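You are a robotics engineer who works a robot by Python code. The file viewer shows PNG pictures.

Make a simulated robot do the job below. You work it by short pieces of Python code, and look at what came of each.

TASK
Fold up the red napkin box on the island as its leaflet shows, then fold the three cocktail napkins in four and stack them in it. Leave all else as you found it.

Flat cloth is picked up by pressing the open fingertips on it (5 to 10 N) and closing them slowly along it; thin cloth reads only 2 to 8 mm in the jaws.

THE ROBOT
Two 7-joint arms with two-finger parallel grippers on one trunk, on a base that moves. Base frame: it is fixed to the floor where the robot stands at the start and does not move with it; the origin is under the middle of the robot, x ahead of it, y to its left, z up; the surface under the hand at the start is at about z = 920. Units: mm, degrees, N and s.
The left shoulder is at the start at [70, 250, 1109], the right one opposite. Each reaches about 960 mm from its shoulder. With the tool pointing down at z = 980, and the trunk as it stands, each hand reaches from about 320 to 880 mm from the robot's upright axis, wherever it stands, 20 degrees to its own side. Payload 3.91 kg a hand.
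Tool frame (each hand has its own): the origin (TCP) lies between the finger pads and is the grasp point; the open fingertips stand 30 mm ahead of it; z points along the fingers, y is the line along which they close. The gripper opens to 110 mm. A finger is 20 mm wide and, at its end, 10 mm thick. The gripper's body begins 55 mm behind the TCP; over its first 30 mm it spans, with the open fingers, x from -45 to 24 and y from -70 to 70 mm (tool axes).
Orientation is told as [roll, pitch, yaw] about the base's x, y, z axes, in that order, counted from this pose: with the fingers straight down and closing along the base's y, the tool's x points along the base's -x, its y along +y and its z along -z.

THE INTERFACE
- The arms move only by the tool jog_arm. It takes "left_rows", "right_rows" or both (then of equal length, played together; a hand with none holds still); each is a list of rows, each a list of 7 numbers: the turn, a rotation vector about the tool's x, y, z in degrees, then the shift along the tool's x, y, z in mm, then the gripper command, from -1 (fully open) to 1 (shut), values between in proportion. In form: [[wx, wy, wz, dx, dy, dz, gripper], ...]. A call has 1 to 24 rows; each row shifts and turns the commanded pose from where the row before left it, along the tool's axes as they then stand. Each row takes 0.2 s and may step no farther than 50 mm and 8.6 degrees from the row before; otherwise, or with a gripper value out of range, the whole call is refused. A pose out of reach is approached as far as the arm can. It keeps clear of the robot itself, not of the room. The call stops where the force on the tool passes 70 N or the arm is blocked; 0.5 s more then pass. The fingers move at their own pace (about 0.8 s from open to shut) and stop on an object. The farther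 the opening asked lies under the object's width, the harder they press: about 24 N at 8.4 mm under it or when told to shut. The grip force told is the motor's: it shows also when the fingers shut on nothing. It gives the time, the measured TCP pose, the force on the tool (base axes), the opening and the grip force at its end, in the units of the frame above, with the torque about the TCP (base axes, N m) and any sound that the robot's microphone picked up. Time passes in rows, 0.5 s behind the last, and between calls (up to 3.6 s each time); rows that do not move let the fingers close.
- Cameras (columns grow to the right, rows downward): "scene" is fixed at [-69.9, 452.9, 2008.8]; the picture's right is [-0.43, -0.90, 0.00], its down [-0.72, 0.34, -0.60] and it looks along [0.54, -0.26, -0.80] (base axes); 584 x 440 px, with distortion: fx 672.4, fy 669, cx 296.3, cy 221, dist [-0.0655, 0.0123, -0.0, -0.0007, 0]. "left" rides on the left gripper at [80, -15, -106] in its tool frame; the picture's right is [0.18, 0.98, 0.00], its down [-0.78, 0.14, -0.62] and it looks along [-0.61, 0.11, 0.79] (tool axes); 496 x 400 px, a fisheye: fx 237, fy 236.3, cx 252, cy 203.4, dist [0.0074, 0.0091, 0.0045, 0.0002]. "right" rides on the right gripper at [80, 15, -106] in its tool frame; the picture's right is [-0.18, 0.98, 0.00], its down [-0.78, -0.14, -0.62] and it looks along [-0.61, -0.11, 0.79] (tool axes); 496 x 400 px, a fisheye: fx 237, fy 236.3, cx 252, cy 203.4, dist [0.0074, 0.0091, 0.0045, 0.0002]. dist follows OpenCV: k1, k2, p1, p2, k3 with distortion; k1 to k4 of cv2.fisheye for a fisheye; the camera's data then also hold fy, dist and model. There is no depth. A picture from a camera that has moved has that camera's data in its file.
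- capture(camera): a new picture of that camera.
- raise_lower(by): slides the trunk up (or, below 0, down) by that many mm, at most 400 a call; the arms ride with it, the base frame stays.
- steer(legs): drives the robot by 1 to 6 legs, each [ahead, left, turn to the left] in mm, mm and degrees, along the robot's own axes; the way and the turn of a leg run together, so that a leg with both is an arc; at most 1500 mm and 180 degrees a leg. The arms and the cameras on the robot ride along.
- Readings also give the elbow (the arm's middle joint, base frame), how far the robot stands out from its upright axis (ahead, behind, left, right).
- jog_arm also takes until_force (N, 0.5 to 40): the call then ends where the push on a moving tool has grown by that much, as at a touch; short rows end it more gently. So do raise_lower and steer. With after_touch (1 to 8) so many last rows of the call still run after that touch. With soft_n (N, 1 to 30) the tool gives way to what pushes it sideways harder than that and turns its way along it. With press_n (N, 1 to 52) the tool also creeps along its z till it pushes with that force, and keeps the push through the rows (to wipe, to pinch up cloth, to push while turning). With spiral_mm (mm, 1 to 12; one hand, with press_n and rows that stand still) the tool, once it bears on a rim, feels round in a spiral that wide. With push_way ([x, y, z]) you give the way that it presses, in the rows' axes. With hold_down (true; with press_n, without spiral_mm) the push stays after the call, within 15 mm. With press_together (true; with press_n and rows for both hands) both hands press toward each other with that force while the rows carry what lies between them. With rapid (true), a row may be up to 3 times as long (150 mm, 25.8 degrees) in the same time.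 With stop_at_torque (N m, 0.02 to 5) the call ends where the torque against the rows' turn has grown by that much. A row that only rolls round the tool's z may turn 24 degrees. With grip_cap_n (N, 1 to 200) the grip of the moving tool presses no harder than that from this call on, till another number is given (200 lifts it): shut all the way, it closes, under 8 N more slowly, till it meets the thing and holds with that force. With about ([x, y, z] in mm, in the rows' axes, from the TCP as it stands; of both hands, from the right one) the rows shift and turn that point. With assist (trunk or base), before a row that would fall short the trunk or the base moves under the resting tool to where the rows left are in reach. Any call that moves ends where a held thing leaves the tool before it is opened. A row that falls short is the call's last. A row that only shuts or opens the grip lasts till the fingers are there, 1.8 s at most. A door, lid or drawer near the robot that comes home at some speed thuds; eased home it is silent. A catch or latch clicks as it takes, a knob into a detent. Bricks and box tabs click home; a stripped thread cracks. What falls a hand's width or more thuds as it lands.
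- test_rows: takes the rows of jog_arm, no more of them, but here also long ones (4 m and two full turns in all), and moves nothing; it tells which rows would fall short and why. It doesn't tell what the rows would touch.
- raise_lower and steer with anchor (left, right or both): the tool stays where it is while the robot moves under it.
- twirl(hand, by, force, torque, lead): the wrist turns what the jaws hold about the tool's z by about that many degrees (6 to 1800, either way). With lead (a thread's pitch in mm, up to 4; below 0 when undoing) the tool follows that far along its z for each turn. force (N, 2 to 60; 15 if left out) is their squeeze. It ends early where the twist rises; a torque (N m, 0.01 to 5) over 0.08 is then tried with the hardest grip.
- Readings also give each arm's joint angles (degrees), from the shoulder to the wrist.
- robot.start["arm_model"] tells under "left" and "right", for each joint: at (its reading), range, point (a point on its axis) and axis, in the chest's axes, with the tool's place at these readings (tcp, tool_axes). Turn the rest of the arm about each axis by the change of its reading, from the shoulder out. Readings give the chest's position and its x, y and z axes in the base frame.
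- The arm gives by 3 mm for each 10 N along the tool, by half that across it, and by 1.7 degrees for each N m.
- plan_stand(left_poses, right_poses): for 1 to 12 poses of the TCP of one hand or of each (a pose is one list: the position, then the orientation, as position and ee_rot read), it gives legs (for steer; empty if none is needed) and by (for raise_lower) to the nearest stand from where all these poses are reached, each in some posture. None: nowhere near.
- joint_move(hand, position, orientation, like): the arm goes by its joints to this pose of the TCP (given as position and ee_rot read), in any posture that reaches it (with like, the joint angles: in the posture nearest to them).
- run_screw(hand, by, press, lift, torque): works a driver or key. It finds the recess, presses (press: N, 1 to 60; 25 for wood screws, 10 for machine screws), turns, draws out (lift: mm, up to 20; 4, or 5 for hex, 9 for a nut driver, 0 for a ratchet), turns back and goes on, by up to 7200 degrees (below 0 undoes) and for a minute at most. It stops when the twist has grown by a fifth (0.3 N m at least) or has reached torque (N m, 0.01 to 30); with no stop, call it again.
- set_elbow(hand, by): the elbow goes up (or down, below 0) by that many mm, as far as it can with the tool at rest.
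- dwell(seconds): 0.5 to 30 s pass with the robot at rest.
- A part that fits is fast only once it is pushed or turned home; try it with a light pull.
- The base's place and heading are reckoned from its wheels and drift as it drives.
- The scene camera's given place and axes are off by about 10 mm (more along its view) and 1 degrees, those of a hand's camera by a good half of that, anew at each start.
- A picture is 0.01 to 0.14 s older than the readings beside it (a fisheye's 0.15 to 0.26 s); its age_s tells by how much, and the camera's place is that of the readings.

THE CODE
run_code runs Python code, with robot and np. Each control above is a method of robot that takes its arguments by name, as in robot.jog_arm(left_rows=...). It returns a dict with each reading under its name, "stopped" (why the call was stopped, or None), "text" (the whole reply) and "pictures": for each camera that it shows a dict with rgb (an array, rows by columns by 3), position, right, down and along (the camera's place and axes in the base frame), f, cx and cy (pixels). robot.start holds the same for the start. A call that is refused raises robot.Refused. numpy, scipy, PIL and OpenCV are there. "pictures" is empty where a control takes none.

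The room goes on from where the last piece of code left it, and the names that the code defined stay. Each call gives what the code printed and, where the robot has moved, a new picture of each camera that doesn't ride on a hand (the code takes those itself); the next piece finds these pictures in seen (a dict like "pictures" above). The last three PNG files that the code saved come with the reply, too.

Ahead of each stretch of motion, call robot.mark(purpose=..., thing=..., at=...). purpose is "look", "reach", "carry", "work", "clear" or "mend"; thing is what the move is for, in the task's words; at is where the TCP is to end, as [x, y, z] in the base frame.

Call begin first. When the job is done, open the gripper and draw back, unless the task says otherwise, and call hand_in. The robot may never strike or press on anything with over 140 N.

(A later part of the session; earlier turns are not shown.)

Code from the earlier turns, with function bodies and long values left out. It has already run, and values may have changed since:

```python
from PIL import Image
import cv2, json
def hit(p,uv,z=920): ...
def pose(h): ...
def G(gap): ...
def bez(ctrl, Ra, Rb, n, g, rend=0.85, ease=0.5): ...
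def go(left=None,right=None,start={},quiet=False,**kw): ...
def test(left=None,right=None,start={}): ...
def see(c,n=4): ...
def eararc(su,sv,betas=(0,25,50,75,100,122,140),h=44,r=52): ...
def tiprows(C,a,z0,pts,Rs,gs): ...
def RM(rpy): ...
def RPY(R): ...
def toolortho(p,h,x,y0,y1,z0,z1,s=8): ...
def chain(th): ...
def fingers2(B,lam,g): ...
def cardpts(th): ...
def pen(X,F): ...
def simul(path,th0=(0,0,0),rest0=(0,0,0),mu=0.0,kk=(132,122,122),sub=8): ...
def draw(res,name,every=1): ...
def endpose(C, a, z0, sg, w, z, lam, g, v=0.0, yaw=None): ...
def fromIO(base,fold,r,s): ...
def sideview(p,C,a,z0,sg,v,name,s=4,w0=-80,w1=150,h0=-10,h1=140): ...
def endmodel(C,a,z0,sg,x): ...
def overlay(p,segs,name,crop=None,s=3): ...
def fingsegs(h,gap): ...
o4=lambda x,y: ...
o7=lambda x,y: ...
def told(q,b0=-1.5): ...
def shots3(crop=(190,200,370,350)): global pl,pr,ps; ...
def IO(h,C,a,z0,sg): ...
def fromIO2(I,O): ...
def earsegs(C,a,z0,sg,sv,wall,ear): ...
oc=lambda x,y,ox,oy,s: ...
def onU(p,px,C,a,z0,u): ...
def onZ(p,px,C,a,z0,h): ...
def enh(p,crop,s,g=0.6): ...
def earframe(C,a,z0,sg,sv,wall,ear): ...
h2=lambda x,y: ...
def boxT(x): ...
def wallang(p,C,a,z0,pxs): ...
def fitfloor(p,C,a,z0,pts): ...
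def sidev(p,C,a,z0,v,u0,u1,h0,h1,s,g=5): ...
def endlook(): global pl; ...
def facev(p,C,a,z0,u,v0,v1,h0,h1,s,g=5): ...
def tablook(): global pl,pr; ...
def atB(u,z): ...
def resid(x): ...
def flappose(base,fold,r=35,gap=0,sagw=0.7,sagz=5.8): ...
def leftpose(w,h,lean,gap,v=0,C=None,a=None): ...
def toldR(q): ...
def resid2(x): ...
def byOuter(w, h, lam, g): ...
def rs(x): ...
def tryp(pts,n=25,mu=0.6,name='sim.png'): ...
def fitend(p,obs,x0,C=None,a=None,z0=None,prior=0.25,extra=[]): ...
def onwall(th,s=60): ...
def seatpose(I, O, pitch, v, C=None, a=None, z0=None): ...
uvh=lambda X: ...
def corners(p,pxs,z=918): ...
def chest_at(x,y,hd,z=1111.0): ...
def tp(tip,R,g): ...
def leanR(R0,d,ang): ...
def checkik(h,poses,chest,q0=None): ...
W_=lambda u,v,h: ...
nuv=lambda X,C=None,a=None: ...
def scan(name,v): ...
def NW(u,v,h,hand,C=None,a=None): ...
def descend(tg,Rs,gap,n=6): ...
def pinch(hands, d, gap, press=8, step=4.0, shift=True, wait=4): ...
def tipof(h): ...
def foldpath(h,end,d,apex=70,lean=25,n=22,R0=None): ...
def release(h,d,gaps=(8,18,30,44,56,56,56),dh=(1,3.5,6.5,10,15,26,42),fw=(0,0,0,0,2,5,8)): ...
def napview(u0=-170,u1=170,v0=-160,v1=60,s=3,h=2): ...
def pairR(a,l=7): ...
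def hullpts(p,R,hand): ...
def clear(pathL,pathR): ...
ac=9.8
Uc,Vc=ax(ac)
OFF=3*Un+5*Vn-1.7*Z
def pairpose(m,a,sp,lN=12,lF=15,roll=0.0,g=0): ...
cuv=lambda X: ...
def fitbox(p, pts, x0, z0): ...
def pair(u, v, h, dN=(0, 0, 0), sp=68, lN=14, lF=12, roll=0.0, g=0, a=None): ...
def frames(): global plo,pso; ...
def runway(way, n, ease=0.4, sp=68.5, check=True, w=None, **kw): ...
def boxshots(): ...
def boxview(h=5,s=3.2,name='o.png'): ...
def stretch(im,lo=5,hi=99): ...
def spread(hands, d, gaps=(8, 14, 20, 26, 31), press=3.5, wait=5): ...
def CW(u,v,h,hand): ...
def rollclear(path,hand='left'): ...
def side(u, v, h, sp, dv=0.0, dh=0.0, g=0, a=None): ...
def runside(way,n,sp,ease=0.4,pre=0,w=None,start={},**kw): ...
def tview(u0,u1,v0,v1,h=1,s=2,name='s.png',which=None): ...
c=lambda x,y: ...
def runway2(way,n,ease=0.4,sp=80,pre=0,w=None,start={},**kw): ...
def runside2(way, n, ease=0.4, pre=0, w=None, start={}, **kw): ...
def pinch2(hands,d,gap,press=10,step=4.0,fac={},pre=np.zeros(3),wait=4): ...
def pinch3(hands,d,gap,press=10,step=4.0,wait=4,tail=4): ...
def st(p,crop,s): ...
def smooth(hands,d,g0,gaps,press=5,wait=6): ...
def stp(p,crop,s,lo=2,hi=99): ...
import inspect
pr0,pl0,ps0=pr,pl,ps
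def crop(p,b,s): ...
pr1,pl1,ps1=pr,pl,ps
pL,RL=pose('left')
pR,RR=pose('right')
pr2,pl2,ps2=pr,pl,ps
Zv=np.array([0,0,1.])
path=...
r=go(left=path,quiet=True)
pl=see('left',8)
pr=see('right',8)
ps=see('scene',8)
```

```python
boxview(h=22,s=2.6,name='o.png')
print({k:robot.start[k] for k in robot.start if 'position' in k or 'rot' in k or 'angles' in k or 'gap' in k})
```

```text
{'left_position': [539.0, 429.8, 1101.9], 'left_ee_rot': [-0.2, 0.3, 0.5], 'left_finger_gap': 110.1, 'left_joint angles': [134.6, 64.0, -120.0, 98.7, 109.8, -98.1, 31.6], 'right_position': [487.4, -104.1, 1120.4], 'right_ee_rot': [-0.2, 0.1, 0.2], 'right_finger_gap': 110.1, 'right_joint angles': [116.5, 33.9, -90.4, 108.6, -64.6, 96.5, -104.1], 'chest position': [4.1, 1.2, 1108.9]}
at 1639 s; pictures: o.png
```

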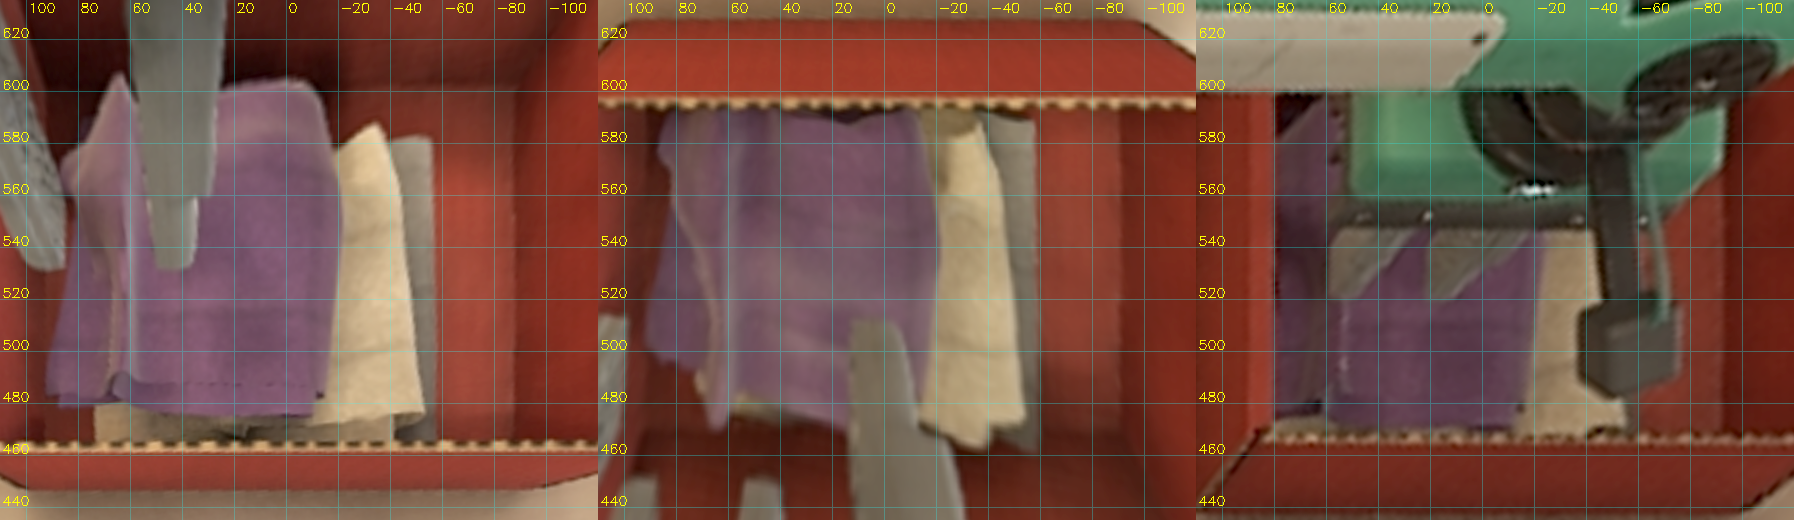

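```python
pL,RL=pose('left'); pR,RR=pose('right')
def tcp_at(u,v,h,hand,R): return CW(u,v,h,hand)-30*R[:,2]
RL1=RM([0,0,ac]); RR1=RM([0,0,ac-180])
n=12
gl=lambda t:G(24+(110-24)*min(1,max(0,(t-0.12)/0.5))); gr=lambda t:G(46+(110-46)*min(1,max(0,(t-0.12)/0.5)))
pathL=bez([pL,tcp_at(75,490,135,'left',RL),tcp_at(200,475,185,'left',RL1),tcp_at(310,475,195,'left',RL1)],RL,RL1,n,gl,ease=0.6)
pathR=bez([pR,tcp_at(42,596,185,'right',RR),tcp_at(10,520,225,'right',RR1),tcp_at(-190,480,215,'right',RR1)],RR,RR1,n,gr,ease=0.6)
print(clear(pathL,pathR))
for q in pathR:
    H=np.array([cuv(x) for x in hullpts(q[0],q[1],'right')[::3]]); m=H[H[:,0]<0]
    print(np.round(cuv(q[0]+30*q[1][:,2])), 'max v of parts at u<0', (np.round(m[m[:,1].argmax()]) if len(m) else None))
test(left=pathL,right=pathR)
```

```text
[24, 19, 9, 7, 24, 75, 134, 193, 248, 297, 336, 362]
[ 42. 595. 139.] max v of parts at u<0 [ -8. 689. 355.]
[ 38. 589. 157.] max v of parts at u<0 [-12. 678. 375.]
[ 27. 576. 176.] max v of parts at u<0 [ -4. 703. 324.]
[  9. 559. 192.] max v of parts at u<0 [ -6. 683. 342.]
[-15. 542. 203.] max v of parts at u<0 [-13. 662. 355.]
[-43. 526. 210.] max v of parts at u<0 [-42. 643. 365.]
[-73. 512. 214.] max v of parts at u<0 [-72. 626. 372.]
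[-103.  502.  216.] max v of parts at u<0 [-102.  612.  376.]
[-131.  493.  217.] max v of parts at u<0 [-130.  601.  379.]
[-156.  487.  216.] max v of parts at u<0 [-155.  591.  381.]
[-176.  483.  216.] max v of parts at u<0 [-186.  586.  370.]
[-190.  480.  215.] max v of parts at u<0 [-183.  583.  369.]
every row is in reach
at 1639 s; pictures: scene
```

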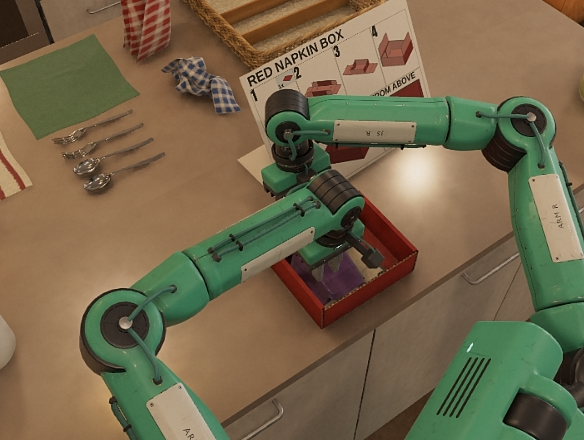

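```python
pathL=bez([pL,tcp_at(85,485,125,'left',RL),tcp_at(200,470,175,'left',RL1),tcp_at(310,475,195,'left',RL1)],RL,RL1,n,gl,ease=0.5)
pathR=bez([pR,tcp_at(35,600,195,'right',RR),tcp_at(-30,545,230,'right',RR1),tcp_at(-190,480,215,'right',RR1)],RR,RR1,n,gr,rend=1.0,ease=0.75)
c=clear(pathL,pathR); print(c)
for q in pathR:
    H=np.array([cuv(x) for x in hullpts(q[0],q[1],'right')]); m=H[(H[:,0]<0)&(H[:,1]>680)]
    print(np.round(cuv(q[0]+30*q[1][:,2])), 'lowest part at u<0,v>680', (np.round(m[m[:,2].argmin()]) if len(m) else None))
t=test(left=pathL,right=pathR)
if min(c)>=15 and 'every row is in reach' in t['text']:
    robot.mark(purpose='clear',thing='red napkin box',at=[float(x) for x in pathL[-1][0]])
    r=go(left=pathL,right=pathR,quiet=True)
    print(r['stopped'],r['left_finger_gap'],r['right_finger_gap'],r['left_contact_force'],r['right_contact_force'])
    print([l for l in r['text'].split('\n') if 'sound' in l or 'stops' in l])
    ps=see('scene',8); pl=see('left',4); pr=see('right',4)
    Image.fromarray(crop(ps,(255,170,435,340),6)).save('s.png')
    Image.fromarray(np.hstack([cv2.resize(robot.start['pictures']['scene']['rgb'],None,fx=1.5,fy=1.5,interpolation=cv2.INTER_CUBIC),cv2.resize(ps['rgb'],None,fx=1.5,fy=1.5,interpolation=cv2.INTER_CUBIC)])).save('cmp.png')
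    Image.fromarray(np.hstack([cv2.resize(p['rgb'],None,fx=1.7,fy=1.7,interpolation=cv2.INTER_CUBIC) for p in (pl,pr)])).save('lr.png')
```

```text
[26, 29, 26, 29, 52, 91, 146, 202, 255, 301, 338, 362]
[ 41. 597. 136.] lowest part at u<0,v>680 [ -9. 683. 312.]
[ 35. 595. 153.] lowest part at u<0,v>680 [ -2. 718. 255.]
[ 23. 588. 174.] lowest part at u<0,v>680 [ -3. 709. 278.]
[  3. 575. 192.] lowest part at u<0,v>680 [ -1. 695. 297.]
[-23. 559. 204.] lowest part at u<0,v>680 [-16. 681. 344.]
[-52. 543. 212.] lowest part at u<0,v>680 None
[-83. 527. 217.] lowest part at u<0,v>680 None
[-112.  512.  218.] lowest part at u<0,v>680 None
[-140.  500.  218.] lowest part at u<0,v>680 None
[-163.  490.  217.] lowest part at u<0,v>680 None
[-180.  484.  216.] lowest part at u<0,v>680 None
[-190.  480.  215.] lowest part at u<0,v>680 None
every row is in reach
None 110.1 109.8 [0.8, -0.2, -0.3] [0.7, 0.0, -0.1]
['stops so far: 4, the hardest at 116 N']
at 1642 s; pictures: scene, s.png, cmp.png, lr.png
```

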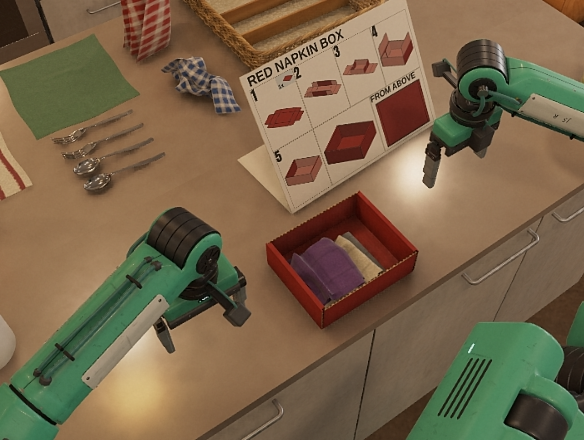

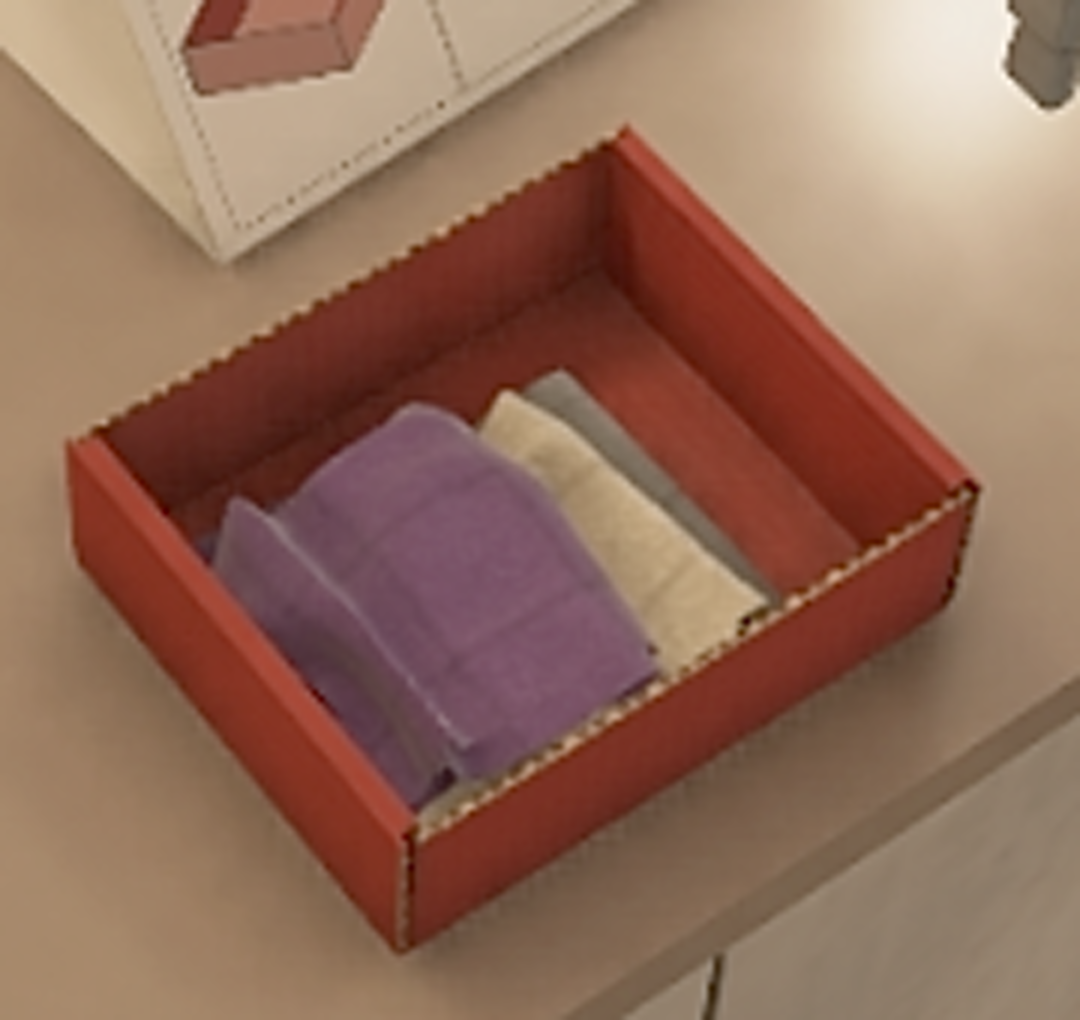

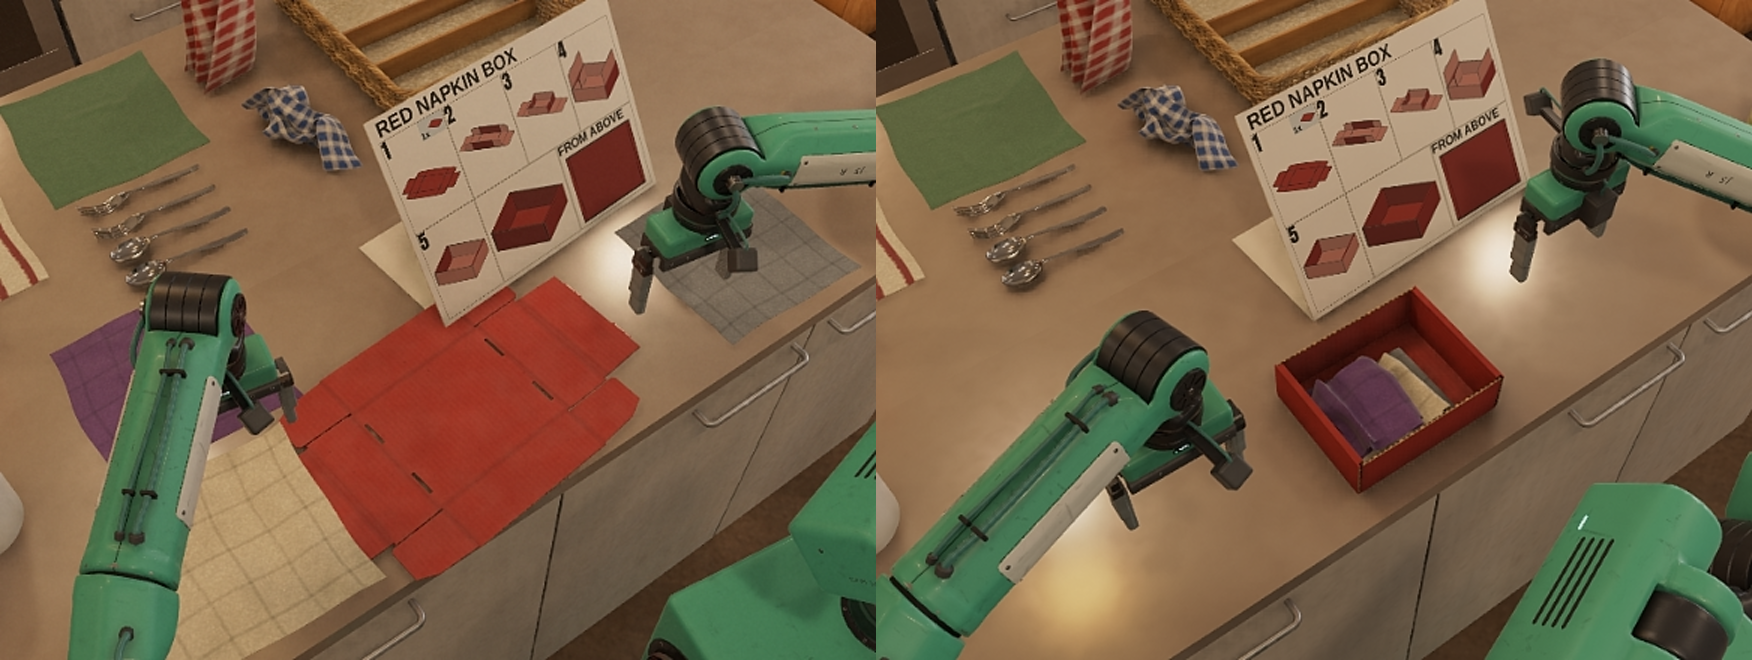

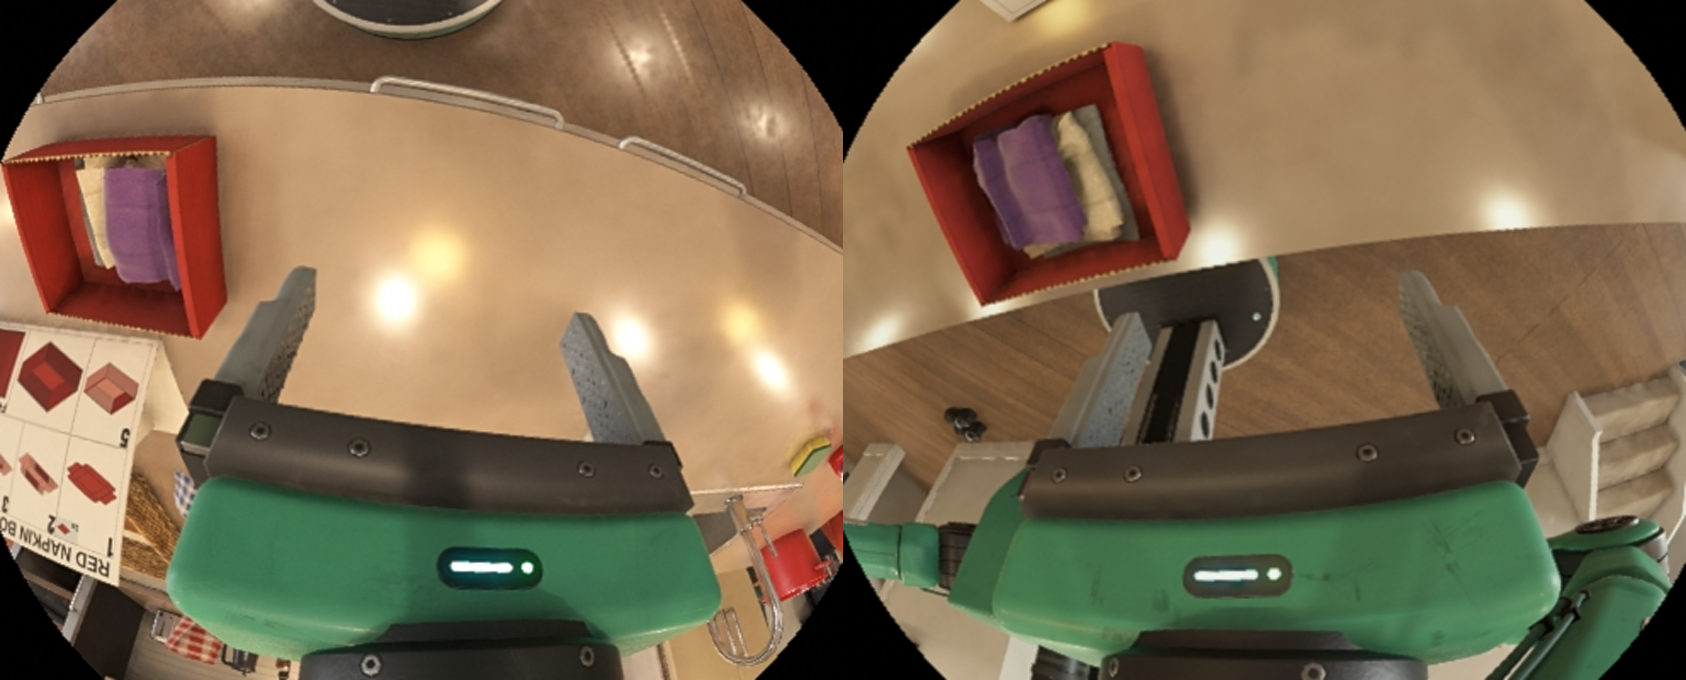

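```python
p0=robot.start['pictures']['scene']
a=p0['rgb']; b=ps['rgb']
Image.fromarray(np.vstack([cv2.resize(x[0:110,170:450],None,fx=5,fy=5,interpolation=cv2.INTER_CUBIC) for x in (a,b)])).save('cmp.png')
d=np.abs(cv2.GaussianBlur(a.astype(np.float32),(0,0),1)-cv2.GaussianBlur(b.astype(np.float32)*a.mean()/b.mean(),(0,0),1)).max(2)
Image.fromarray(cv2.resize(np.clip(d*4,0,255).astype(np.uint8),None,fx=2,fy=2)).save('d.png')
ga=cv2.cvtColor(a,cv2.COLOR_RGB2GRAY); gb=cv2.cvtColor(b,cv2.COLOR_RGB2GRAY)
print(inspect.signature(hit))
for nm,(x,y),hz in [('basket rim',(222,36),970),('basket rim2',(238,54),970),('basket divider',(252,30),960),('basket divider2',(262,50),960),('leaflet 5',(283,160),980),('leaflet 4',(376,36),1120),('checked cloth',(200,85),935),('spoon',(98,182),925)]:
    w=9; T=ga[y-w:y+w+1,x-w:x+w+1]; y0=max(0,y-w-22); x0=x-w-22
    m=cv2.matchTemplate(gb[y0:y+w+23,x0:x+w+23],T,cv2.TM_CCOEFF_NORMED); j,i=np.unravel_index(m.argmax(),m.shape)
    x2,y2=x0+i+w,y0+j+w
    try: dd=np.round(np.array(hit(ps,(x2,y2),hz))-np.array(hit(ps,(x,y),hz)),0)
    except Exception as e: dd=e
    print(nm,(x2-x,y2-y),round(float(m.max()),2),dd)
```

```text
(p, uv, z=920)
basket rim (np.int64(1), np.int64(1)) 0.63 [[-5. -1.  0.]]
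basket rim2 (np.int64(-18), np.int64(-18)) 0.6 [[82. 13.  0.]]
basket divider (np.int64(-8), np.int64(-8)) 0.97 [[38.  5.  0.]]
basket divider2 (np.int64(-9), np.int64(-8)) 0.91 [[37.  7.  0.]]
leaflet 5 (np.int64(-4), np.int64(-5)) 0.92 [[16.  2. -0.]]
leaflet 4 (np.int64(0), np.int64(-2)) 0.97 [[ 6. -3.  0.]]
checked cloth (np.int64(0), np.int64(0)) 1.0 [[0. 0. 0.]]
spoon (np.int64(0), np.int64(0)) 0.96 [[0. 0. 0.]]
at 1642 s; pictures: cmp.png, d.png
```

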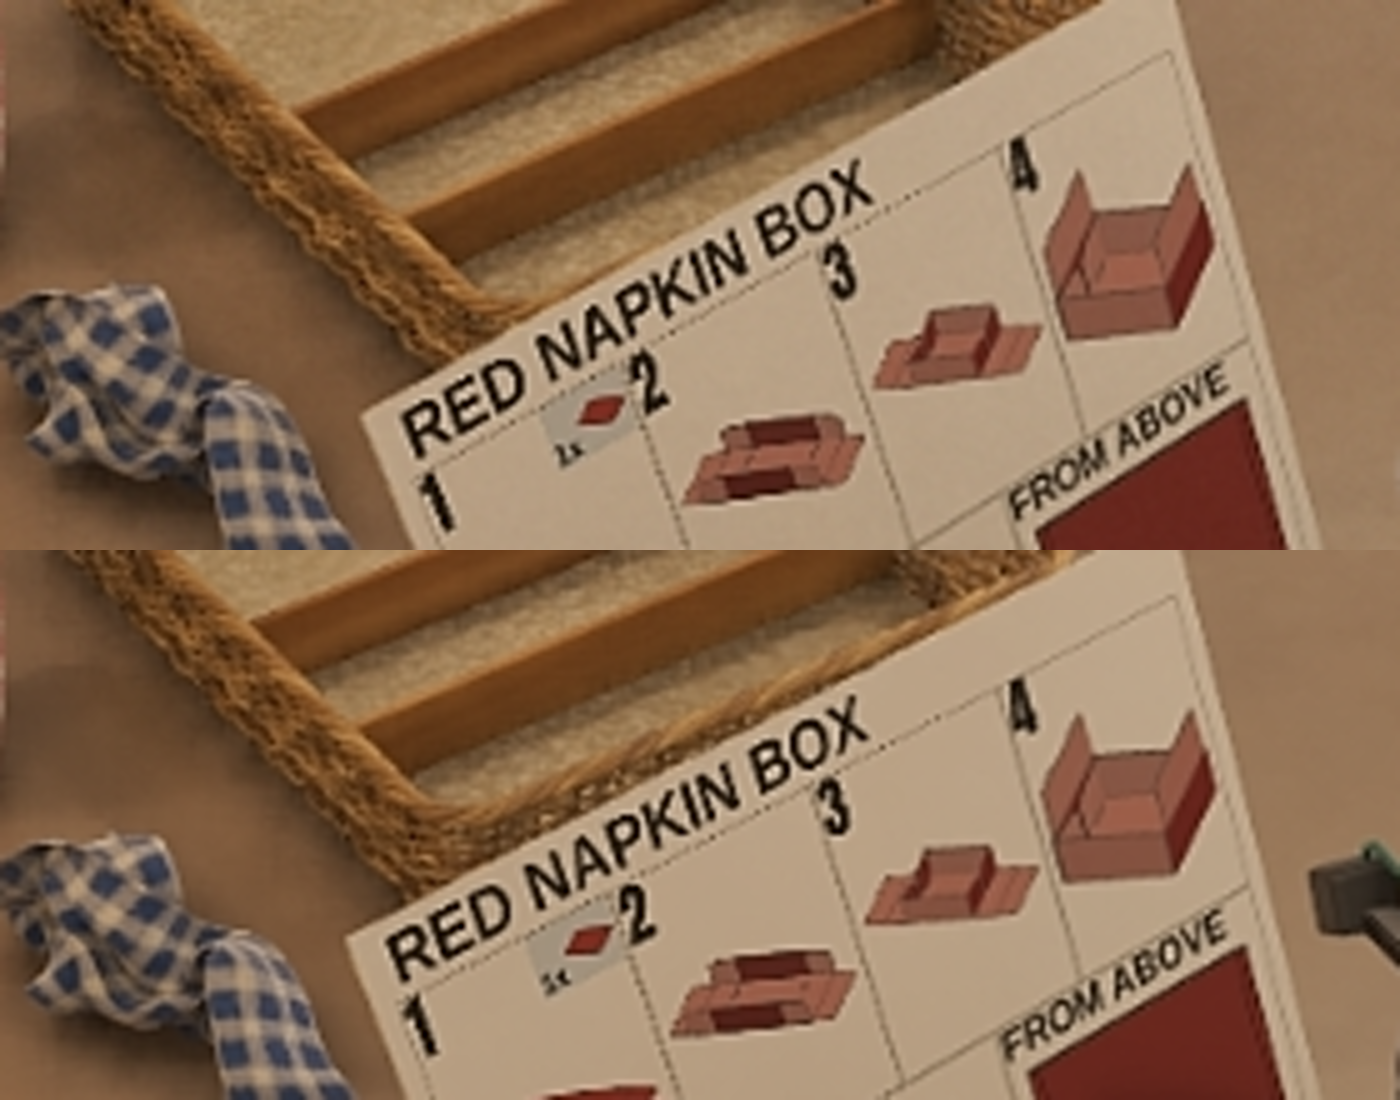

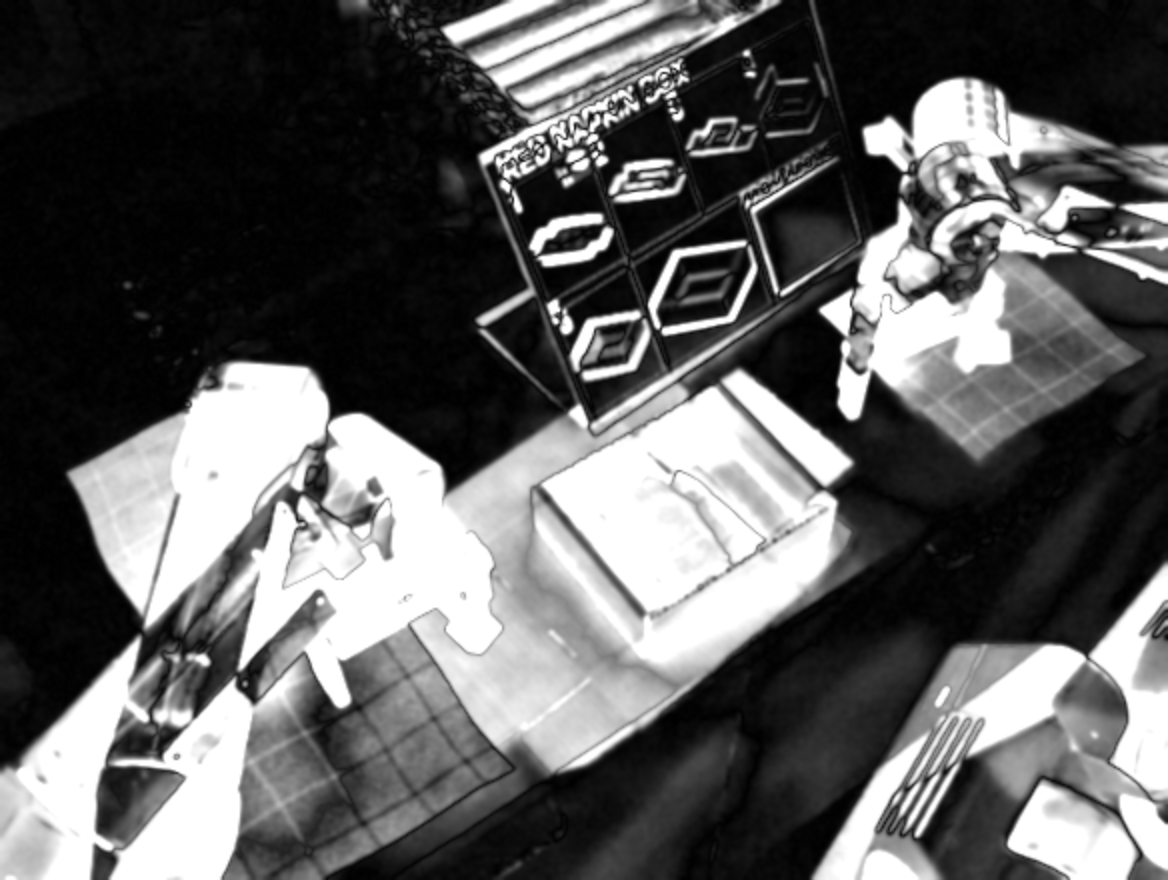

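Request:
hand_in()

```text
Handed in.
```

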